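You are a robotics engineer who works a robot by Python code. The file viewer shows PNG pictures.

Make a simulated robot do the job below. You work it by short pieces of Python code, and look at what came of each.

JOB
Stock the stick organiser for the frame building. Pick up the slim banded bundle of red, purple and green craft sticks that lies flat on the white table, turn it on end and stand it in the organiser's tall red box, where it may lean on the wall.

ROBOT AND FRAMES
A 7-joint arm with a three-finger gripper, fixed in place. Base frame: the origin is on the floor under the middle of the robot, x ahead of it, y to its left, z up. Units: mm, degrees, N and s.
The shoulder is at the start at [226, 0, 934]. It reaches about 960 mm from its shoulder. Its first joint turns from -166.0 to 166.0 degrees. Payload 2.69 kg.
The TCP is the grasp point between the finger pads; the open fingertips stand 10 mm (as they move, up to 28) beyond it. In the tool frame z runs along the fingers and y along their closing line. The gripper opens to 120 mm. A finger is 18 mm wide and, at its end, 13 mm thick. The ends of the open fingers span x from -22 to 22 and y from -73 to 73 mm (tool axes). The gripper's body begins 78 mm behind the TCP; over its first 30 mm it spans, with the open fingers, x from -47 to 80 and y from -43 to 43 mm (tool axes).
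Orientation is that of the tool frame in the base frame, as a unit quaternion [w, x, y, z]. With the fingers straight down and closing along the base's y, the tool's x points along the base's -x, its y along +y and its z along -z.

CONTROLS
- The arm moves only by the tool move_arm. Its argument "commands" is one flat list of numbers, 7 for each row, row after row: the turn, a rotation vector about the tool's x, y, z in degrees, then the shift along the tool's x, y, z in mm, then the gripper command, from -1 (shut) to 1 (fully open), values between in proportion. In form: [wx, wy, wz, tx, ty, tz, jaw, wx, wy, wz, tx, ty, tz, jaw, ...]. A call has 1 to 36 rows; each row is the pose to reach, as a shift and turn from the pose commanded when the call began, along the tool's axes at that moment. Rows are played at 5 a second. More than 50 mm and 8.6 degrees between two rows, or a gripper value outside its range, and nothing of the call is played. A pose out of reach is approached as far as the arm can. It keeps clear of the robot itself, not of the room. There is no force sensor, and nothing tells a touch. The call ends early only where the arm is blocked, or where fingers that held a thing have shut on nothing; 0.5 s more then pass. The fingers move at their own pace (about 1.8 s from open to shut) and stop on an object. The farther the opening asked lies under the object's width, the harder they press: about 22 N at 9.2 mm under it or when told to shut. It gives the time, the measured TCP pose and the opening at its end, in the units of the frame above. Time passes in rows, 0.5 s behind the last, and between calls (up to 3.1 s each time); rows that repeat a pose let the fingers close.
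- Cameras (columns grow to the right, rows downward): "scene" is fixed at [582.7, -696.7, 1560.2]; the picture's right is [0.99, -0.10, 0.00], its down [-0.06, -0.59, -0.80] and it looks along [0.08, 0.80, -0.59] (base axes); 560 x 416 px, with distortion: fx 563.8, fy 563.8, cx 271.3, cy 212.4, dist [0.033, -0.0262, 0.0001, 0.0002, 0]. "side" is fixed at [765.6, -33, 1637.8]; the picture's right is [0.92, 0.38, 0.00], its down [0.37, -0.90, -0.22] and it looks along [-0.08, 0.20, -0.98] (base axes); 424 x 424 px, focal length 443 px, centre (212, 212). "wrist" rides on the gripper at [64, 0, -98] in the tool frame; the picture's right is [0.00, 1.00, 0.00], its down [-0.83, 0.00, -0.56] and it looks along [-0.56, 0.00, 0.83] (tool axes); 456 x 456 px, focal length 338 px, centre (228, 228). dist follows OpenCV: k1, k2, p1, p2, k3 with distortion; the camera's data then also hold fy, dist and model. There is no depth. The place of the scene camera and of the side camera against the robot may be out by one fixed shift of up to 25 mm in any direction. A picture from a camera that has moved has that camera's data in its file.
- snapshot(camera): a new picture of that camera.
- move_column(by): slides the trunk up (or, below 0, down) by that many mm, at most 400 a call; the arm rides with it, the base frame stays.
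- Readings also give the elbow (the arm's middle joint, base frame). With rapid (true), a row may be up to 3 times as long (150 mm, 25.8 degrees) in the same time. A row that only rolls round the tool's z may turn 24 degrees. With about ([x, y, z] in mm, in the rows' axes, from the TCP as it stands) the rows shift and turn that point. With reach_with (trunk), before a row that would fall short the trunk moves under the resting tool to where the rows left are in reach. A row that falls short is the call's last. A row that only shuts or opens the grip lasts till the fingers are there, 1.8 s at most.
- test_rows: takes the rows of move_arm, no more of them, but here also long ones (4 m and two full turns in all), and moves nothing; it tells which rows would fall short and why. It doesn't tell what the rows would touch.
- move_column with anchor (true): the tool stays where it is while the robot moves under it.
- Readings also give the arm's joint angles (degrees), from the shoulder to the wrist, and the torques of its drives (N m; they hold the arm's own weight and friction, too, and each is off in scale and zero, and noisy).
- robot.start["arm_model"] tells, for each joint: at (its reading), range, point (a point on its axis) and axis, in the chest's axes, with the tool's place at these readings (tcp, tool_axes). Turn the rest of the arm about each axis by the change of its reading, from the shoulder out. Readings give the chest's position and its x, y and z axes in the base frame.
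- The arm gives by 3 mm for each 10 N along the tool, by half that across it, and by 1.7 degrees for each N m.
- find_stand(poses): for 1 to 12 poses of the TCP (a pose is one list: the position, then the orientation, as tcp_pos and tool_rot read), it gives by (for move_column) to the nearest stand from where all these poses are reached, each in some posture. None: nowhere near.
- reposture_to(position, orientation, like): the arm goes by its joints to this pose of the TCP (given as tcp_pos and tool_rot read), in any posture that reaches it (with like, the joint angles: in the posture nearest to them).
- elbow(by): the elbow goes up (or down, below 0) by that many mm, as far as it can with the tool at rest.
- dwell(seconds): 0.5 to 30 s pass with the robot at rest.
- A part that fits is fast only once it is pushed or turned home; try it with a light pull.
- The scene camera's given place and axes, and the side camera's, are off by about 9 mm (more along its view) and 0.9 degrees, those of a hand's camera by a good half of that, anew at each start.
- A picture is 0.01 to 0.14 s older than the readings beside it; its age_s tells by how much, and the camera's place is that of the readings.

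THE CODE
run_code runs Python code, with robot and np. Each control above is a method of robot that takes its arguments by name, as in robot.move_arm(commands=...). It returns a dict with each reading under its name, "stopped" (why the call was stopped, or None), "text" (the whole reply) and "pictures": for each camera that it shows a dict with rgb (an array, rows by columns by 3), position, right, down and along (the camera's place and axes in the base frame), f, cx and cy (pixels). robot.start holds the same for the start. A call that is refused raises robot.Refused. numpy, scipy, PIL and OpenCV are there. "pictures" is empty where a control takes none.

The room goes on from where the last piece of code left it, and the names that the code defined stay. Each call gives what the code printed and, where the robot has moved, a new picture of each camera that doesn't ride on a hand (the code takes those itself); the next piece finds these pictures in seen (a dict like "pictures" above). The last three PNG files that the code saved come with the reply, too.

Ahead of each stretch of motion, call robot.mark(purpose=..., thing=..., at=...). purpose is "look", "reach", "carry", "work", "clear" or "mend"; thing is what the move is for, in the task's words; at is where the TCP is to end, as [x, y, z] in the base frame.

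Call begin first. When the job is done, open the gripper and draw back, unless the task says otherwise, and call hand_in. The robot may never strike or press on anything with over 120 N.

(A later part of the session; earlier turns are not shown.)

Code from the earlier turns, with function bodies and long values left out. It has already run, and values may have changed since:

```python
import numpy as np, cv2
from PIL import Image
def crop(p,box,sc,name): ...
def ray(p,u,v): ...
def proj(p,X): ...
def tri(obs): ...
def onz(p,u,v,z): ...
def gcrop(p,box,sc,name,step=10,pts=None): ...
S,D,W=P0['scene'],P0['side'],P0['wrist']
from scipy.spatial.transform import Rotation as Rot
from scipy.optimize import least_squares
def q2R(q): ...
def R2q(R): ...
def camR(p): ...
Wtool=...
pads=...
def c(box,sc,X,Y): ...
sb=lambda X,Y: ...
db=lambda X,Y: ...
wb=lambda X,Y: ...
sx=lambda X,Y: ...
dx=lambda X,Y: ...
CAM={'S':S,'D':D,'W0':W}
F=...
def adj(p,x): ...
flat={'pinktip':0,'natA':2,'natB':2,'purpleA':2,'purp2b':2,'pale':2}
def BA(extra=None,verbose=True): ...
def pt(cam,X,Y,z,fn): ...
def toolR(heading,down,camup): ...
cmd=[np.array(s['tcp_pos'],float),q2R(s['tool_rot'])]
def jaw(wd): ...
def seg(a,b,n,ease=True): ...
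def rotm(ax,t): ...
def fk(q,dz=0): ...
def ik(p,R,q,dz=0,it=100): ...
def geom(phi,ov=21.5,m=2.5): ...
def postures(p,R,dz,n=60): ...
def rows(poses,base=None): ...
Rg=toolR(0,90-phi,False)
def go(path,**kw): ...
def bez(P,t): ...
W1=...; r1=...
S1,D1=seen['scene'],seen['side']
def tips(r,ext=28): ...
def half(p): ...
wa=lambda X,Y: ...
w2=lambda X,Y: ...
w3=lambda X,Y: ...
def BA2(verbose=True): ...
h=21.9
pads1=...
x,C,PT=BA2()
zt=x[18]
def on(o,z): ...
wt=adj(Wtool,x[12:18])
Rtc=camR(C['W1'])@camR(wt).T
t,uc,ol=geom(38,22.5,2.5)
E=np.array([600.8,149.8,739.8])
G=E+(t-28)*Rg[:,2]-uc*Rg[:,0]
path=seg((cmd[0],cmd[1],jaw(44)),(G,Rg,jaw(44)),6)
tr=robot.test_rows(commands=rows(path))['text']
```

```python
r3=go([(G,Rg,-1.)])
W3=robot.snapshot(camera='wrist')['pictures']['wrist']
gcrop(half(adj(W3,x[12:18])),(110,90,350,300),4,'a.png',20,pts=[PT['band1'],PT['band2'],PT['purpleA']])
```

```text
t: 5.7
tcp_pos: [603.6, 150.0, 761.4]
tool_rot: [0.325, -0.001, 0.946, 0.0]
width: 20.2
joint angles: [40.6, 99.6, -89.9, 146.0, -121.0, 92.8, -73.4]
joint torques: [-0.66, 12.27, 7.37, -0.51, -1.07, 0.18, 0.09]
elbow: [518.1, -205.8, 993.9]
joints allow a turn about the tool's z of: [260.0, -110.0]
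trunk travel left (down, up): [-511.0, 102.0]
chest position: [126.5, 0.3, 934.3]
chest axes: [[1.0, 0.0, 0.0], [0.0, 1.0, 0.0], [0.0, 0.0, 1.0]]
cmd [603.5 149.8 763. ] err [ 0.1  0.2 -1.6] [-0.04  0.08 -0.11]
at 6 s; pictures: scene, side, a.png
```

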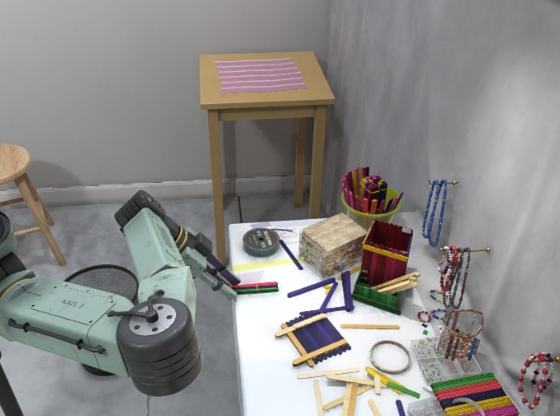

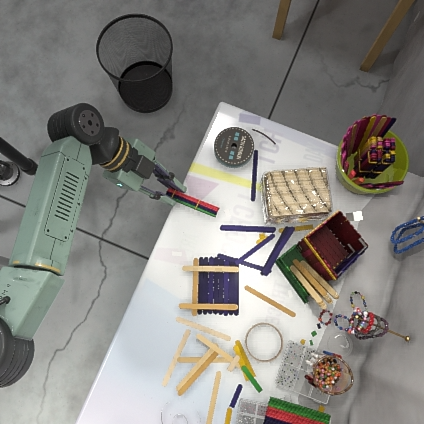

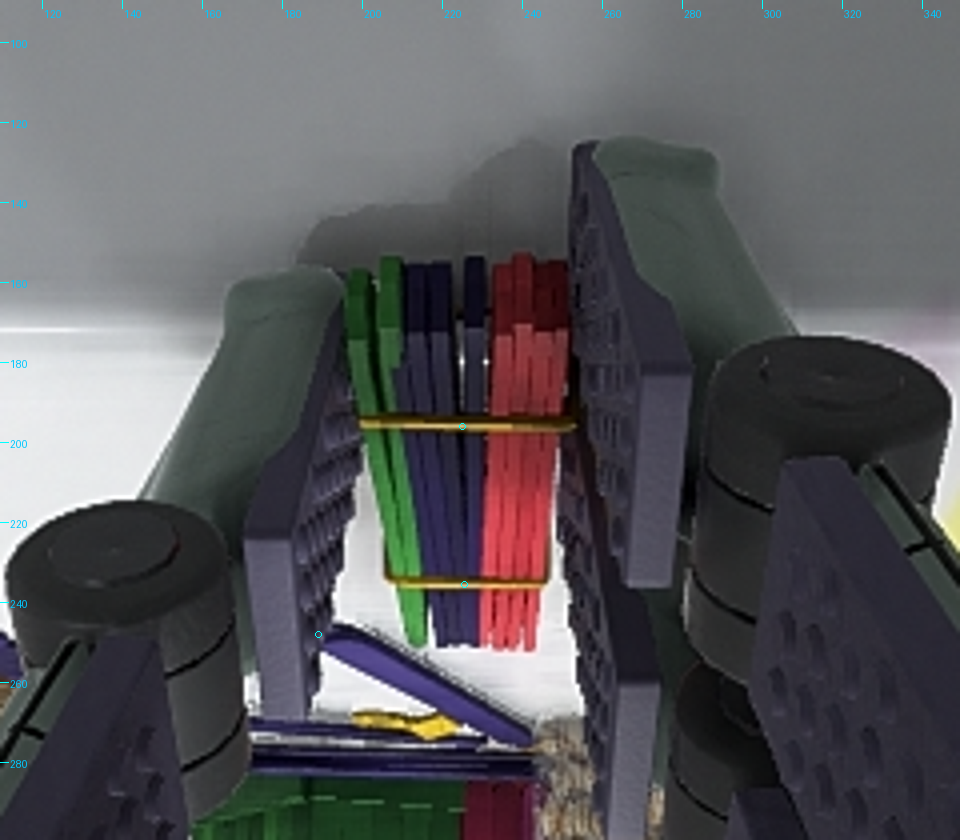

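```python
wt=adj(Wtool,x[12:18])
def onx(X,Y,xx):
    u,v=c((110,90),4,X,Y);o,d=ray(wt,u+.5,v+.5);return (o+d*(xx-o[0])/d[0]).round(1)
print('finger',[onx(*q,22) for q in [(573,145),(716,155),(718,200),(798,335),(643,375),(692,373)]])
print('knuckle',[onx(*q,22) for q in [(718,395),(950,405),(825,336),(835,470)]])
print('thumb',[onx(*q,9) for q in [(343,272),(230,283),(225,330),(140,498)]],'kn',[onx(*q,9) for q in [(6,580),(226,560),(125,501)]])
Rh=q2R(r3['tool_rot']);ph=np.array(r3['tcp_pos'])
At=Rh.T@(np.array([600.6,149.8,744.8])-ph);Bt=Rh.T@(np.array([714.8,150.7,744.8])-ph);print(At,Bt)
zr=854
print('north',[pt('D',*q,zr,dx) for q in [(560,92),(640,185),(730,295),(782,362)]])
print('west',[pt('D',*q,zr,dx) for q in [(305,295),(440,183),(545,95)]])
print('south',[pt('D',*q,zr,dx) for q in [(303,303),(365,388),(440,487),(470,527),(533,610)]])
print('east',[pt('D',*q,zr,dx) for q in [(545,610),(620,535),(700,450),(780,372)]])
print('floor n',[pt('D',*q,742,dx) for q in [(490,245),(535,308),(585,370)]],'e',[pt('D',*q,742,dx) for q in [(512,541),(603,458)]])
o,d=ray(C['W1'],232,338);print('rim z',o+d*(893-o[0])/d[0])
print('pack top',tri([(C['S'],210+585/5,190+305/5),(C['D'],150+608/5,140+380/5)]),tri([(C['S'],210+660/5,190+113/5),(C['D'],150+880/5,140+138/5)]))
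print('bucket stick',tri([(C['S'],210+965/5,190+12/5),(C['D'],404,181)]))
print('hook',tri([(C['S'],489,250),(C['D'],407,338)]),'hook blue',tri([(C['S'],430,181),(C['W1'],278,400)]))
```

```text
finger [array([22. , 10. , 26.9]), array([22. , 22.8, 24. ]), array([22. , 21.3, 12.2]), array([ 22. ,  22.9, -14.2]), array([ 22. ,  11.9, -20.2]), array([ 22. ,  15. , -19.9])]
knuckle [array([ 22. ,  16.2, -22.9]), array([ 22. ,  30.2, -24.2]), array([ 22. ,  24.6, -14.4]), array([ 22. ,  21.5, -32. ])]
thumb [array([  9. , -12.1,  28.3]), array([  9. , -22.8,  25.5]), array([  9. , -21.6,  14.7]), array([  9. , -23.2, -14.2])] kn [array([  9. , -30. , -24.6]), array([  9. , -15.7, -22.2]), array([  9. , -24.2, -14.6])]
[12.56877612 -0.18354252 11.25131899] [-77.52101601   0.50050633  81.43544419]
north [array([924.5, 214.5, 854. ]), array([947.9, 201.3, 854. ]), array([974.2, 185.5, 854. ]), array([989.5, 175.8, 854. ])]
west [array([887.7, 149.3, 854. ]), array([906.7, 184.6, 854. ]), array([921.6, 212.5, 854. ])]
south [array([887.9, 147.5, 854. ]), array([906.9, 135. , 854. ]), array([929.4, 120.9, 854. ]), array([938.4, 115.2, 854. ]), array([956.9, 103.6, 854. ])]
east [array([959.3, 104.6, 854. ]), array([969. , 126.2, 854. ]), array([979.1, 150.5, 854. ]), array([989.8, 173.5, 854. ])]
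floor n [array([942.2, 205.5, 742. ]), array([958.1, 194.7, 742. ]), array([974.9, 184.6, 742. ])] e [array([972.2, 137.1, 742. ]), array([986.3, 165.4, 742. ])]
rim z [893.         156.37107687 855.25335736]
pack top (array([816.2, 168.9, 816.3]), [0.2, 0.2]) (array([876.8, 298.8, 814.4]), [2.0, 2.0])
bucket stick (array([1014. ,  314.9,  849.6]), [0.3, 0.3])
hook (array([1082.5,   46.6,  899.9]), [1.3, 1.3]) hook blue (array([1027.8,  224. ,  939.2]), [1.4, 1.4])
at 6 s; pictures: none, as the robot has not moved
```

```python
BC=np.array([939.7,160.5]);hd=-27;hv=np.array([np.cos(np.radians(hd)),np.sin(np.radians(hd))])
Rp=toolR(hd,44,True)
PL=np.r_[BC+4*hv,744]-Rp@Bt
PP=PL+[0,0,132]; print(PL,PP,Rp@(Bt-At))
n=35
v=np.array([0,0,0,.15,.4,.7]+[1]*23+[.8,.55,.3,.12,0,0]);sr=np.cumsum(v)/v.sum()
vp=np.array([.25,.6,.9]+[1]*25+[.9,.8,.65,.5,.35,.2,.1]);sp=np.cumsum(vp)/vp.sum()
path=[]
for a_,b_ in zip(sr,sp):
    R=toolR(hd*a_,52+(44-52)*a_,False)@Rot.from_rotvec([0,0,np.pi*a_]).as_matrix()
    path.append((bez([G,G+[-5,0,170],PP+[-110,0,50],PP],b_),R,-1.))
prev=(cmd[0],cmd[1])
st=[]
for p,R,_ in path:
    st.append((np.linalg.norm(p-prev[0]),np.degrees(Rot.from_matrix(prev[1].T@R).magnitude())));prev=(p,R)
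print(np.max(st,axis=0)); print(np.array([p+R@Bt for p,R,_ in path]).round(0)[::2])
print(robot.test_rows(commands=rows(path+[(PL,Rp,-1.)]))['text'])
```

```text
[939.27756241 161.27697409 856.33376514] [939.27756241 161.27697409 988.33376514] [ -11.08762628    4.88170179 -113.55916313]
[16.29163831  7.76245203]
[[715. 150. 751.]
 [716. 150. 775.]
 [723. 145. 807.]
 [732. 126. 836.]
 [741. 106. 859.]
 [749.  89. 878.]
 [758.  77. 892.]
 [768.  69. 902.]
 [779.  67. 907.]
 [792.  71. 910.]
 [808.  79. 909.]
 [827.  92. 905.]
 [851. 108. 900.]
 [877. 126. 894.]
 [906. 144. 887.]
 [928. 155. 881.]
 [940. 159. 877.]
 [943. 159. 876.]]
every row is in reach
at 6 s; pictures: scene, side
```

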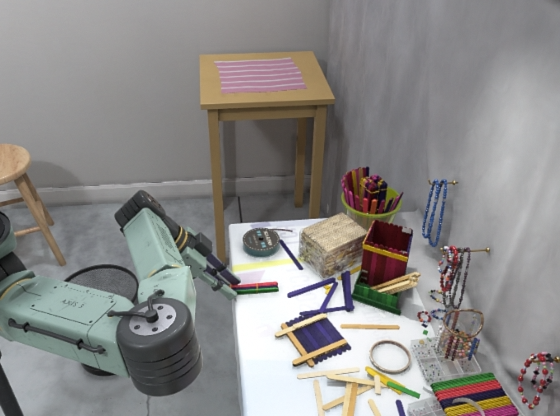

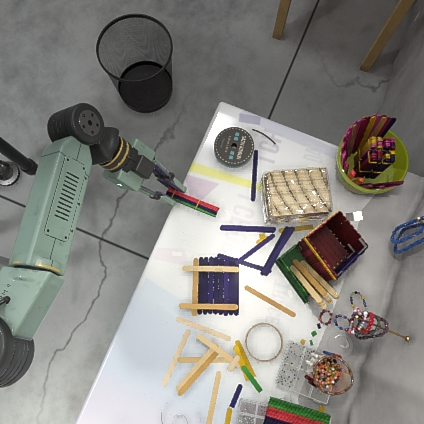

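```python
robot.mark(purpose='carry',thing="bundle of craft sticks, to the organiser's tall red box",at=[float(v) for v in PL])
r4=go(path)
W4=robot.snapshot(camera='wrist')['pictures']['wrist']
BOX=[np.array(p) for p in [(887.3,148,854),(923,215.3,854),(990.5,175.2,854),(958.5,102.7,854)]]
BOXF=[p-[0,0,111] for p in BOX]
def inhand(r):
    R=q2R(r['tool_rot']);p=np.array(r['tcp_pos']);return [p+R@At,p+R@Bt]+[p+R@Rh.T@(PT[k]-ph) for k in ('band1','band2')]
gcrop(half(adj(W4,x[12:18])),(110,90,350,330),4,'a.png',20,pts=BOX+BOXF+inhand(r4))
S4=robot.snapshot(camera='scene')['pictures']['scene'];D4=robot.snapshot(camera='side')['pictures']['side']
gcrop(half(adj(S4,x[:6])),(320,110,470,320),5,'b.png',pts=BOX+inhand(r4)[:2]+tips(r4))
gcrop(half(adj(D4,x[6:12])),(270,190,410,320),7,'c.png',pts=BOX+inhand(r4)[:2]+tips(r4))
```

```text
t: 12.9
tcp_pos: [939.4, 160.4, 988.2]
tool_rot: [0.094, 0.895, -0.215, 0.381]
width: 20.2
joint angles: [9.3, 102.1, -72.2, 63.7, -133.4, 100.5, 70.4]
joint torques: [-1.2, 22.4, 7.13, 0.82, -1.35, -0.6, 0.05]
elbow: [576.5, -25.6, 1020.2]
joints allow a turn about the tool's z of: [110.0, -250.0]
trunk travel left (down, up): [-511.0, 102.0]
chest position: [124.8, 0.7, 934.1]
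chest axes: [[1.0, 0.0, 0.0], [0.0, 1.0, 0.0], [0.0, 0.0, 1.0]]
cmd [939.3 161.3 988.3] err [ 0.1 -0.9 -0.1] [-0.26  0.18 -0.1 ]
at 13 s; pictures: scene, side, a.png, b.png, c.png
```

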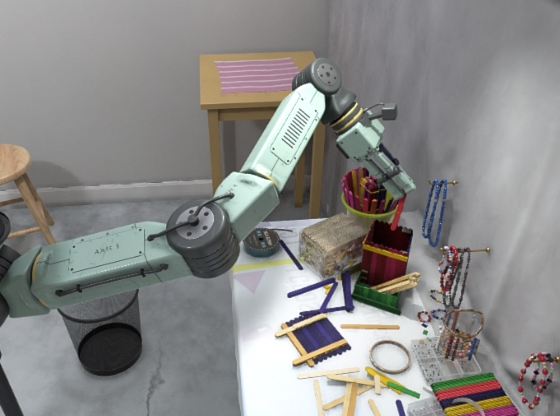

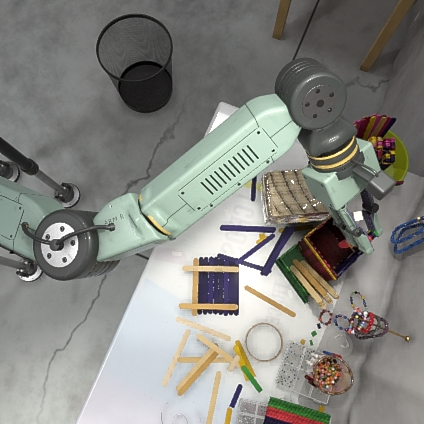

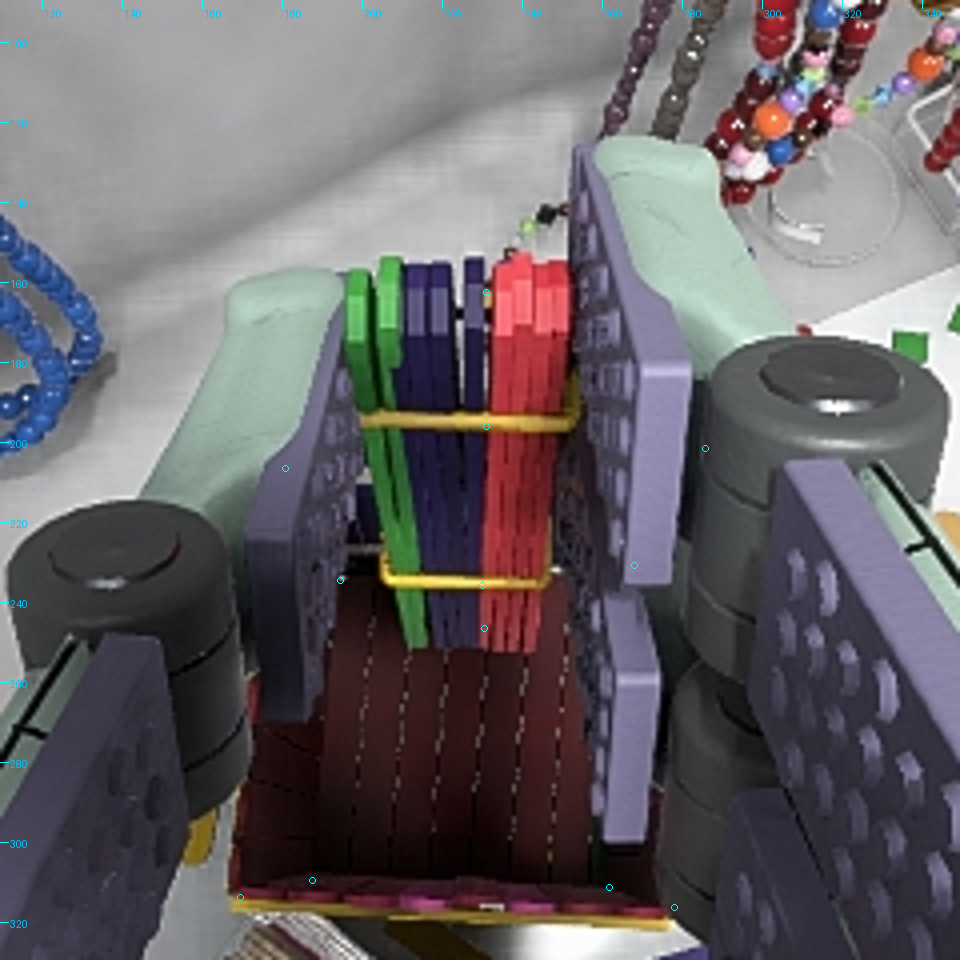

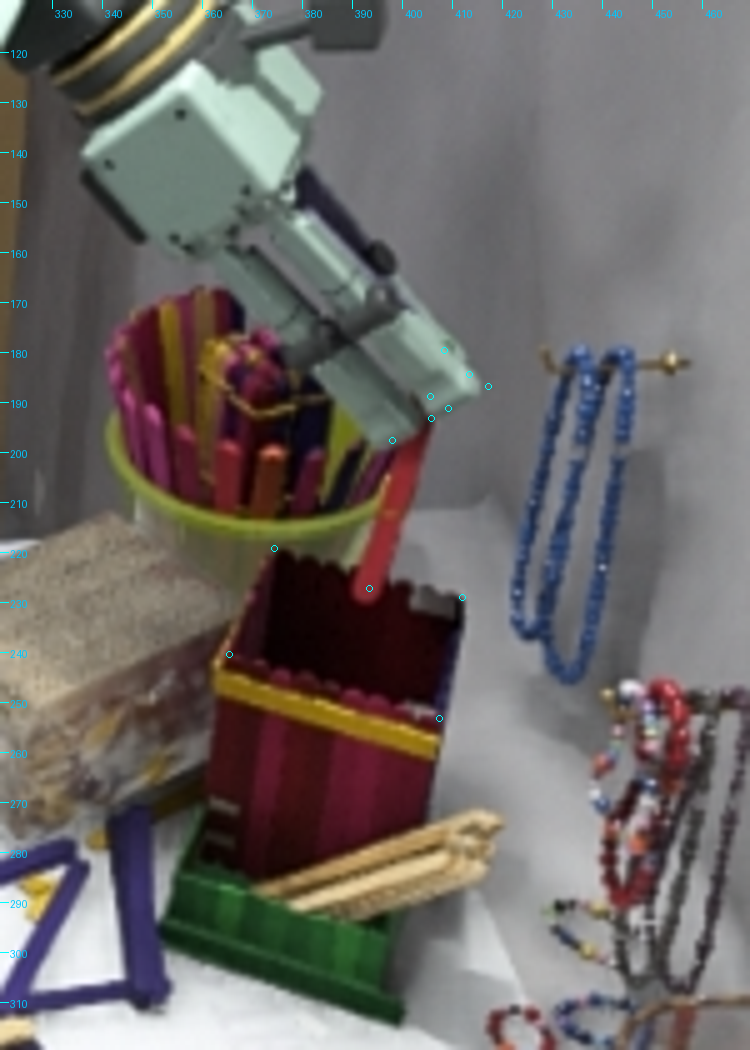

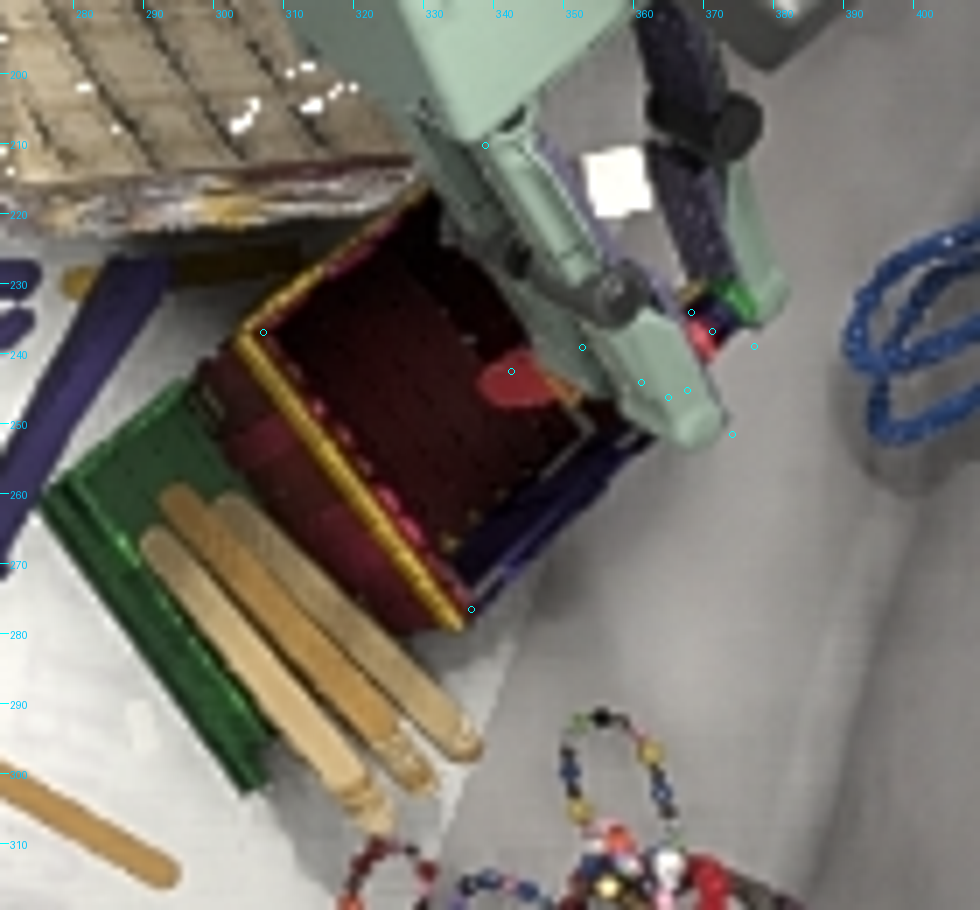

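```python
def wcam(p,R):
    q=dict(wt);q['position']=p+R@wt['position']
    for k in('right','down','along'): q[k]=R@wt[k]
    return q
Wc=wcam(cmd[0],q2R(r4['tool_rot']))
lv=np.array([-hv[1],hv[0]])
def bx(P): P=np.array(P);return np.array([(P[:2]-BC)@hv,(P[:2]-BC)@lv,P[2]]).round(1)
def w4(X,Y,z):
    u,v=c((110,90),4,X,Y);return bx(onz(Wc,u+.5,v+.5,z))
print('model',[bx(p) for p in BOX])
print('west rim',w4(238,893,854),w4(420,902,854),w4(660,913,854),'north rim',w4(252,685,854),w4(237,850,854),'south rim',w4(660,800,854))
print('floor NE',w4(340,578,743),'floor E',w4(560,573,743),'floor N',w4(318,870,743),'floor S',w4(590,860,743))
R=q2R(r4['tool_rot'])
for nm,v in dict(far=(22,28,28),farin=(22,10,28),low=(-22,28,28),th=(9,-28,28),knl=(-22,35,-23),knl2=(-22,25,-14),knt=(-9,-35,-23),body=(-47,0,-78),B=Bt,A=At).items(): print(nm,bx(PL+R@np.array(v)))
gcrop(W4,(0,0,456,456),2,'a.png',50)
```

```text
model [array([-41. , -34.9, 854. ]), array([-39.8,  41.2, 854. ]), array([ 38.6,  36.2, 854. ]), array([ 43., -43., 854.])]
west rim [-37.8  41.  854. ] [-39.3   8.8 854. ] [-41.  -33.4 854. ] north rim [ -1.   39.9 854. ] [-30.4  41.4 854. ] south rim [-21.6 -33.9 854. ]
floor NE [ 40.5  35.5 743. ] floor E [ 42.  -23.7 743. ] floor N [-35.9  39.4 743. ] floor S [-33.3 -30.5 743. ]
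far [ 34.6 -27.6 852.9]
farin [ 34.7  -9.6 852.9]
low [  4.2 -27.7 821.2]
th [ 25.8  28.4 843.3]
knl [-32.6 -34.4 856.5]
knl2 [-26.1 -24.5 850.3]
knt [-23.5  35.6 865.6]
body [-89.5   0.8 876.4]
B [  4.4  -0.5 744. ]
A [ 16.1   0.7 857.6]
at 13 s; pictures: a.png
```

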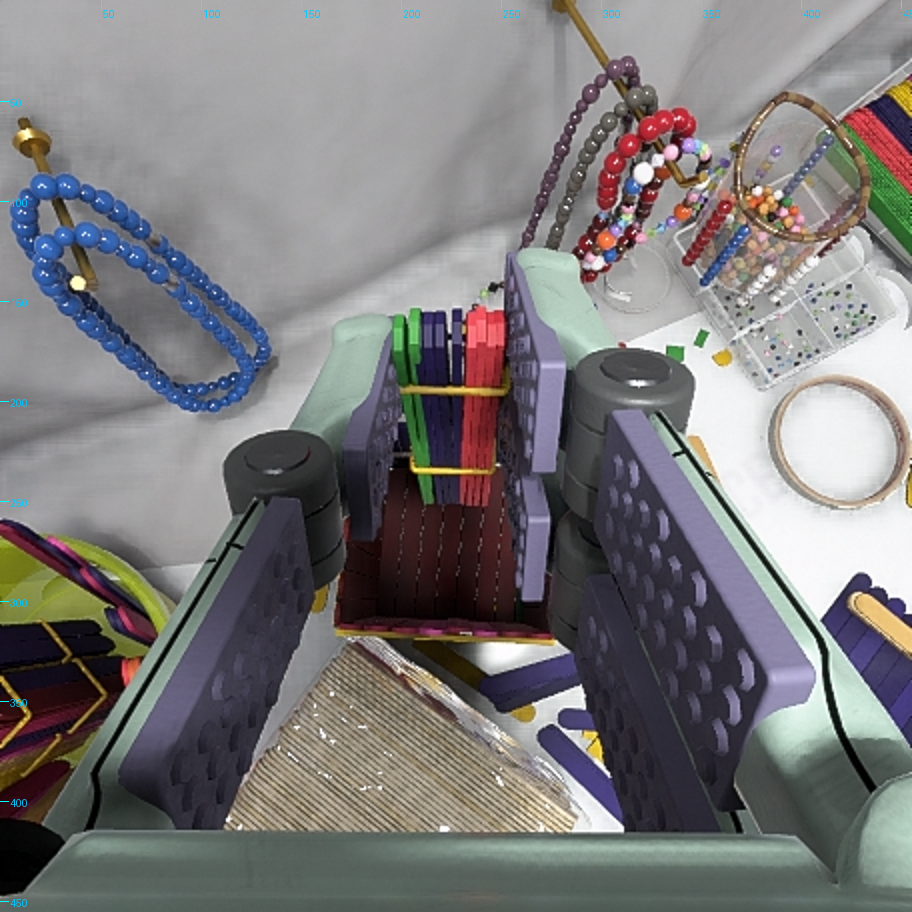

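```python
PL2=PL+np.r_[3.5*lv,0]
path=seg((cmd[0],cmd[1],-1.),(PL2,Rp,-1.),11)
tr=robot.test_rows(commands=rows(path))['text'];print(tr)
if tr.startswith('every'):
    robot.mark(purpose='carry',thing="bundle of craft sticks, into the organiser's tall red box",at=[float(v) for v in PL2])
    r5=go(path)
    W5=robot.snapshot(camera='wrist')['pictures']['wrist']
    gcrop(half(wcam(np.array(r5['tcp_pos']),q2R(r5['tool_rot']))),(80,80,380,420),3,'a.png',20,pts=BOX+BOXF+inhand(r5))
    S5=robot.snapshot(camera='scene')['pictures']['scene'];D5=robot.snapshot(camera='side')['pictures']['side']
    gcrop(half(adj(S5,x[:6])),(320,170,450,325),6,'b.png',pts=BOX)
    gcrop(half(adj(D5,x[6:12])),(270,190,390,320),7,'c.png',pts=BOX)
```

```text
every row is in reach
t: 15.3
tcp_pos: [941.3, 164.4, 856.4]
tool_rot: [0.09, 0.895, -0.216, 0.38]
width: 20.2
joint angles: [12.9, 90.4, -77.2, 73.5, -139.7, 96.5, 79.3]
joint torques: [-1.7, 20.61, 7.68, 2.15, -0.82, -0.23, 0.13]
elbow: [581.9, -45.7, 946.1]
joints allow a turn about the tool's z of: [100.0, -260.0]
trunk travel left (down, up): [-511.0, 102.0]
chest position: [126.4, 0.1, 934.7]
chest axes: [[1.0, 0.0, 0.0001], [0.0, 1.0, 0.0], [-0.0001, 0.0, 1.0]]
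cmd [940.9 164.4 856.3] err [0.4 0.  0.1] [ 0.08 -0.03  0.17]
Traceback (most recent call last):
  File "code22", line 9, in <module>
    gcrop(half(wcam(np.array(r5['tcp_pos']),q2R(r5['tool_rot']))),(80,80,380,420),3,'a.png',20,pts=BOX+BOXF+inhand(r5))
    ~~~~~^^^^^^^^^^^^^^^^^^^^^^^^^^^^^^^^^^^^^^^^^^^^^^^^^^^^^^^^^^^^^^^^^^^^^^^^^^^^^^^^^^^^^^^^^^^^^^^^^^^^^^^^^^^^^^
  File "code2", line 26, in gcrop
    im=Image.fromarray(p['rgb']).crop(box)
                       ~^^^^^^^
KeyError: 'rgb'
at 15 s; pictures: scene, side
```

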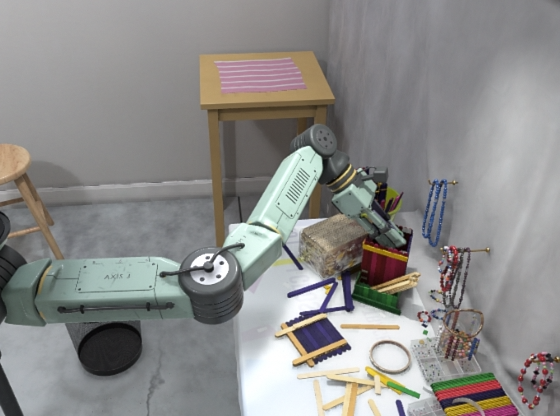

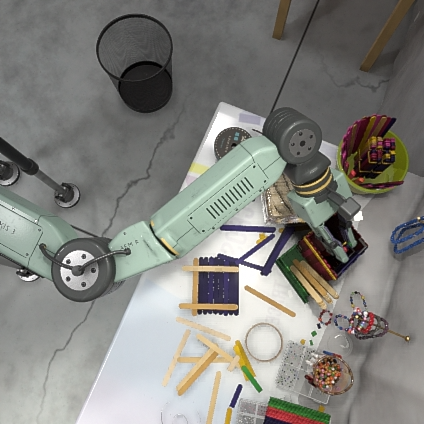

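```python
def wc(r,Wp):
    q=wcam(np.array(r['tcp_pos']),q2R(r['tool_rot']));q['rgb']=Wp['rgb'];return q
gcrop(half(wc(r5,W5)),(80,80,380,420),3,'a.png',20,pts=BOX+BOXF+inhand(r5))
S5=seen['scene'];D5=seen['side']
gcrop(half(adj(S5,x[:6])),(320,170,450,325),6,'b.png',pts=BOX)
gcrop(half(adj(D5,x[6:12])),(270,190,390,320),7,'c.png',pts=BOX)
```

```text
at 15 s; pictures: a.png, b.png, c.png
```

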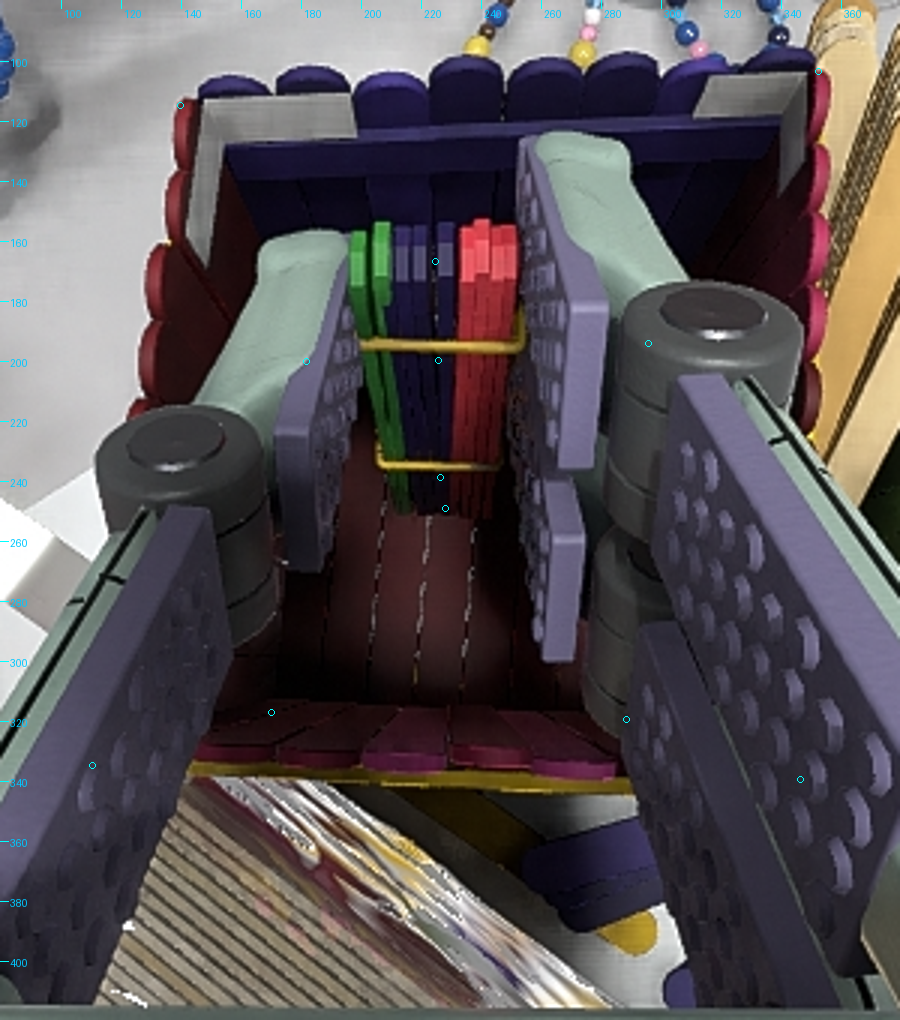

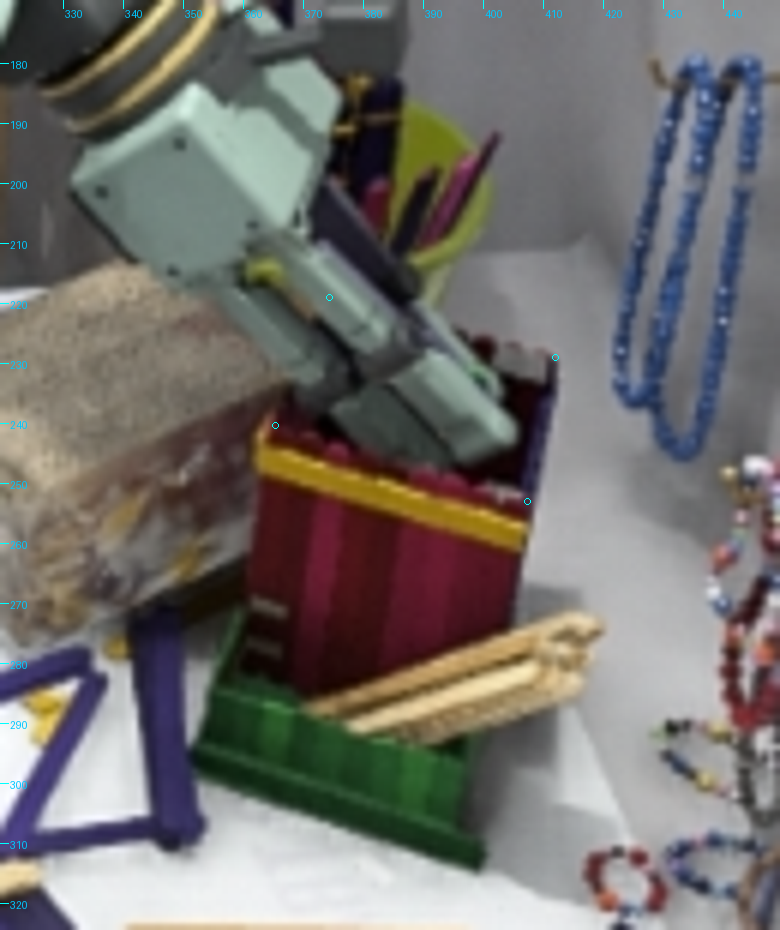

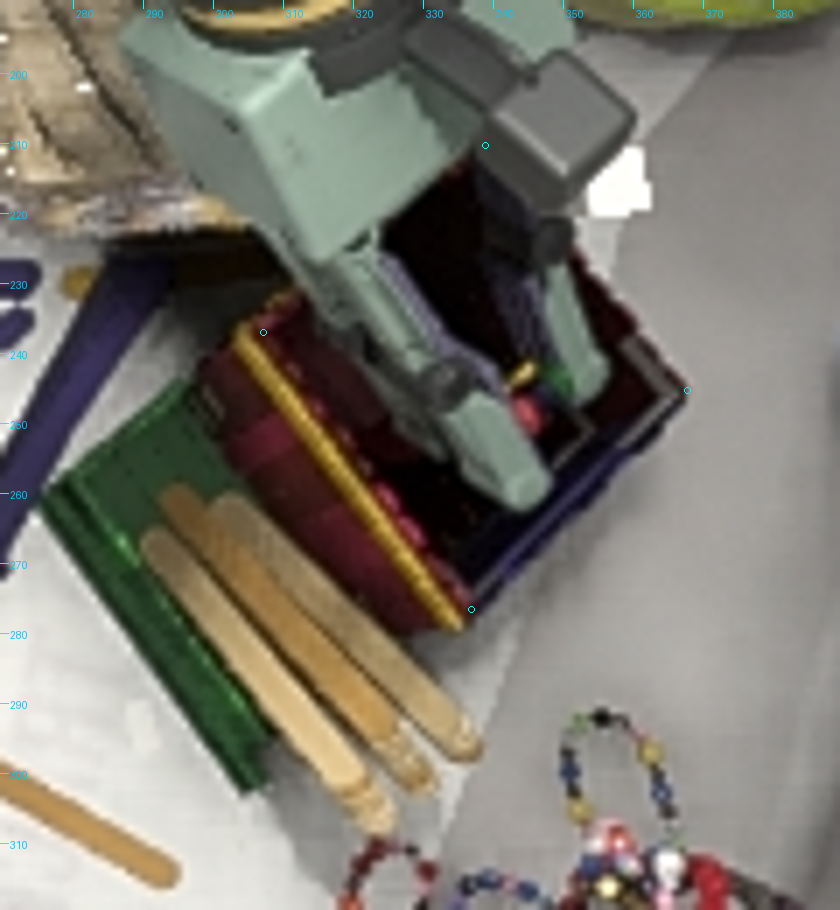

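```python
OUT=PL2+np.r_[-75*hv,150]
path=[(PL2,Rp,jaw(28.5))]*2
n=12
for i in range(1,n+1):
    p=bez([PL2,PL2+[0,0,95],OUT],(1-np.cos(np.pi*i/n))/2)
    k=np.clip((p[2]-PL2[2]-65)/80,0,1)
    path.append((p,Rp,jaw(28.5)*(1-k)+k))
tr=robot.test_rows(commands=rows(path))['text'];print(tr)
if tr.startswith('every'):
    robot.mark(purpose='clear',thing="bundle of craft sticks in the tall red box",at=[float(v) for v in OUT])
    r6=go(path)
    W6=robot.snapshot(camera='wrist')['pictures']['wrist']
    gcrop(half(wc(r6,W6)),(130,90,330,290),5,'a.png',20,pts=BOX+BOXF)
    S6=robot.snapshot(camera='scene')['pictures']['scene'];D6=robot.snapshot(camera='side')['pictures']['side']
    gcrop(S6,(340,205,440,325),8,'b.png')
    gcrop(D6,(270,200,380,320),8,'c.png')
```

```text
every row is in reach
t: 18.7
tcp_pos: [873.5, 198.8, 1005.9]
tool_rot: [0.089, 0.895, -0.214, 0.381]
width: 120.0
joint angles: [10.7, 107.1, -75.1, 75.1, -124.9, 106.5, 80.4]
joint torques: [-0.55, 20.8, 8.08, -0.54, -1.18, -0.22, 0.09]
elbow: [565.6, -28.9, 1047.7]
joints allow a turn about the tool's z of: [100.0, -250.0]
trunk travel left (down, up): [-511.0, 102.0]
chest position: [125.4, -0.4, 933.5]
chest axes: [[1.0, 0.0, 0.0001], [0.0, 1.0, 0.0], [-0.0001, 0.0, 1.0]]
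cmd [ 874.   198.4 1006.3] err [-0.5  0.4 -0.4] [0.29 0.07 0.02]
at 19 s; pictures: scene, side, a.png, b.png, c.png
```

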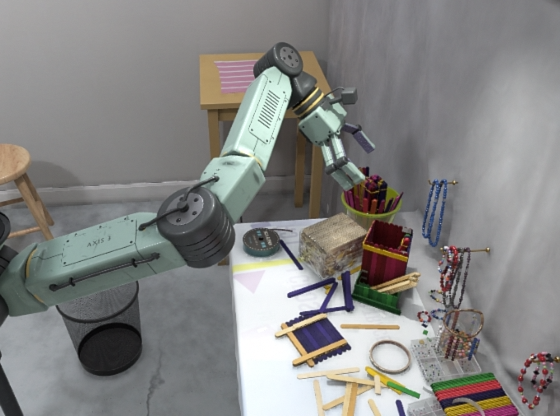

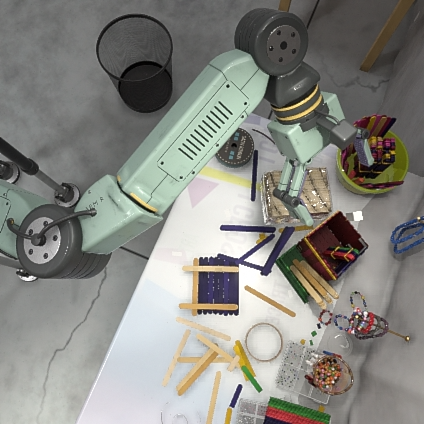

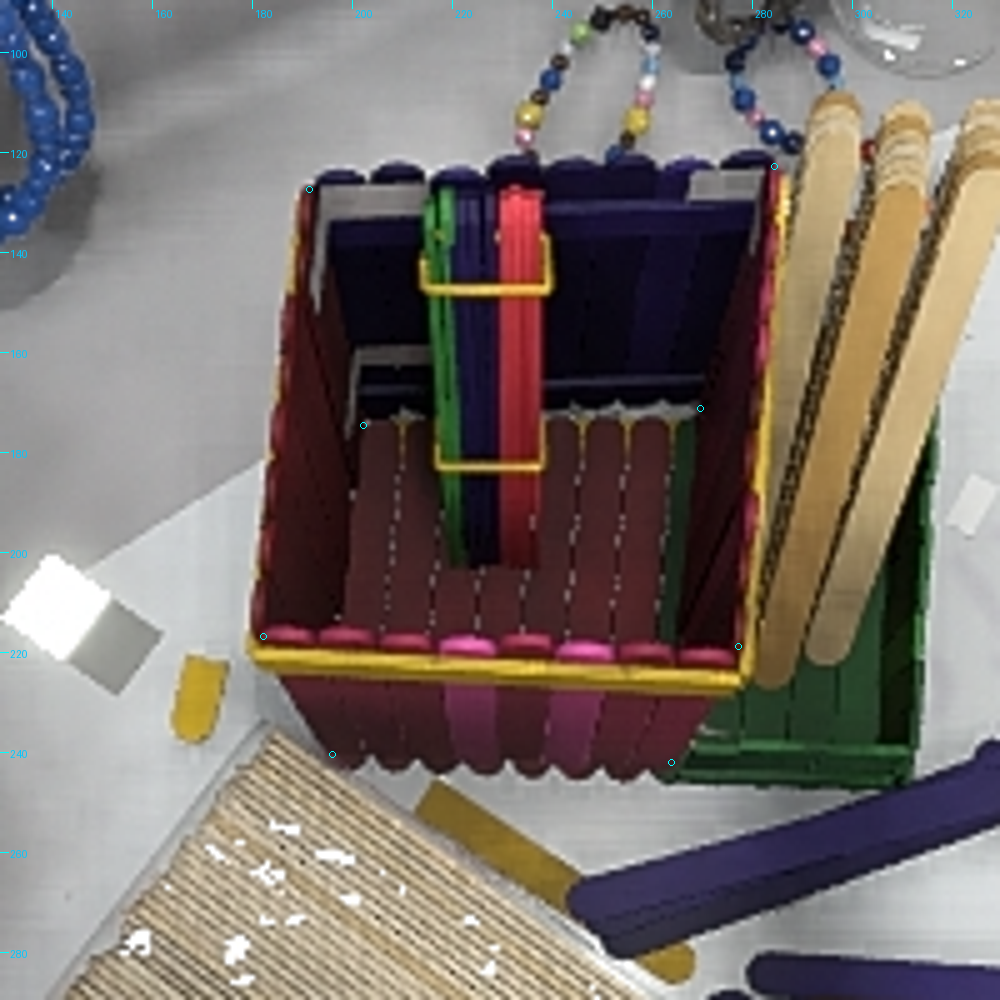

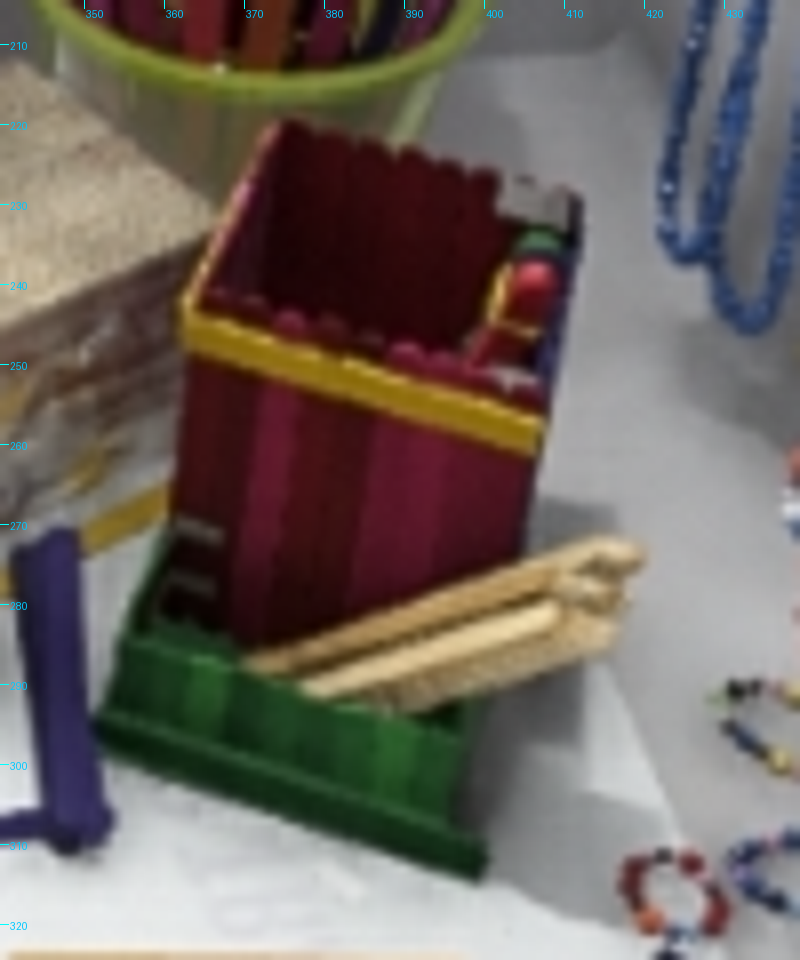

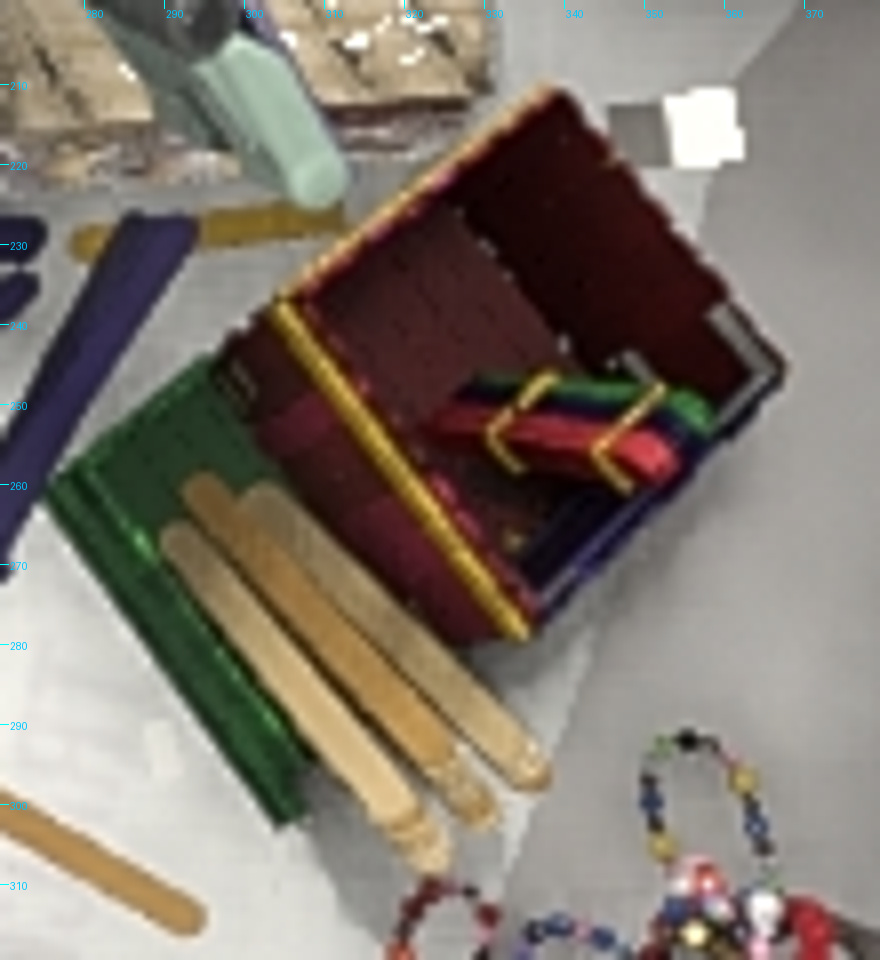

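```python
Wq=wc(r6,W6)
b1=tri([(Wq,130+485/5,90+290/5),(C['D'],270+629/8,200+418/8)]);b2=tri([(Wq,130+490/5,90+466/5),(C['D'],270+522/8,200+401/8)])
d=b1[0]-b2[0];print(b1,b2,np.linalg.norm(d),'lean',np.degrees(np.arccos(d[2]/np.linalg.norm(d))))
W7=robot.snapshot(camera='wrist')['pictures']['wrist']
Image.fromarray(np.hstack([W6['rgb'][110:250,165:300],W7['rgb'][110:250,165:300]])).resize((1080,560),Image.BICUBIC).save('a.png')
S7=robot.snapshot(camera='scene')['pictures']['scene']
Image.fromarray(np.hstack([S['rgb'][150:,215:],S7['rgb'][150:,215:]])).resize((1380,532),Image.BICUBIC).save('b.png')
```

```text
(array([965.7, 154.2, 841.5]), [0.2, 0.2]) (array([953. , 160.2, 789.9]), [0.1, 0.1]) 53.47756538960991 lean 15.227487883405889
at 19 s; pictures: a.png, b.png
```

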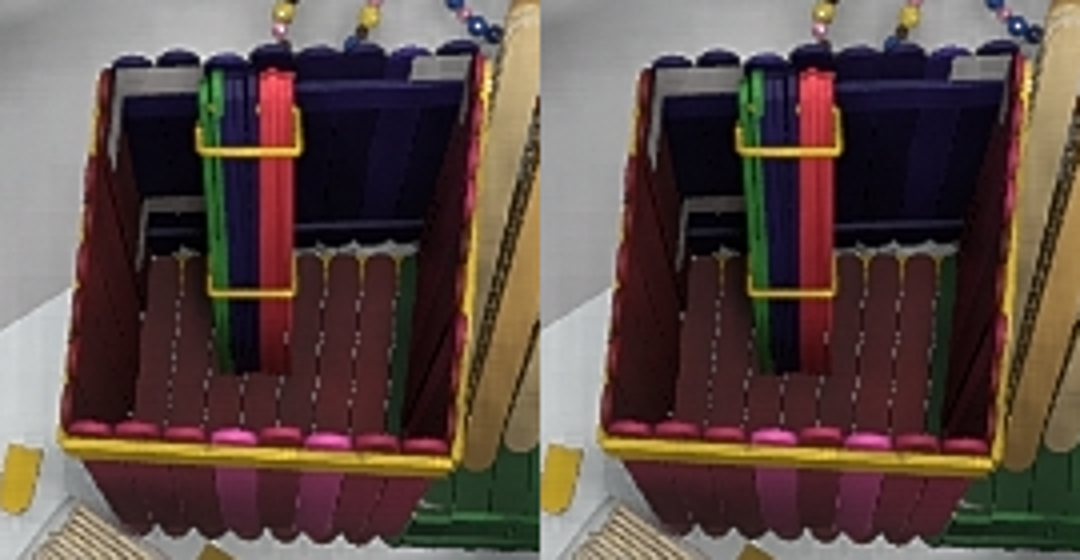

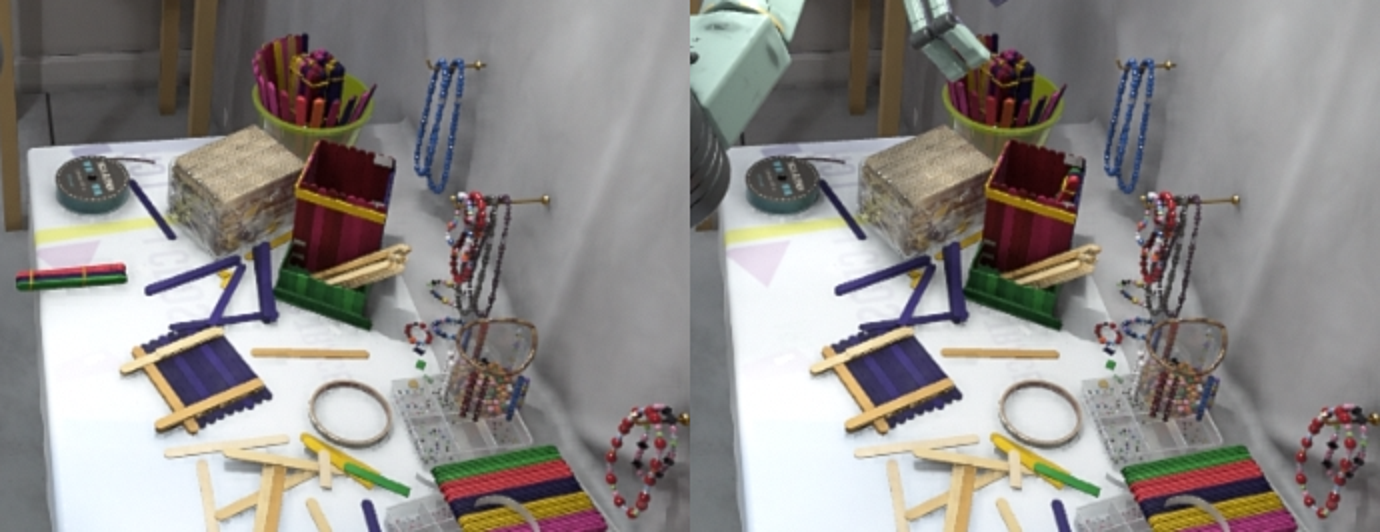

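Request:
hand_in()

```text
Handed in.
```

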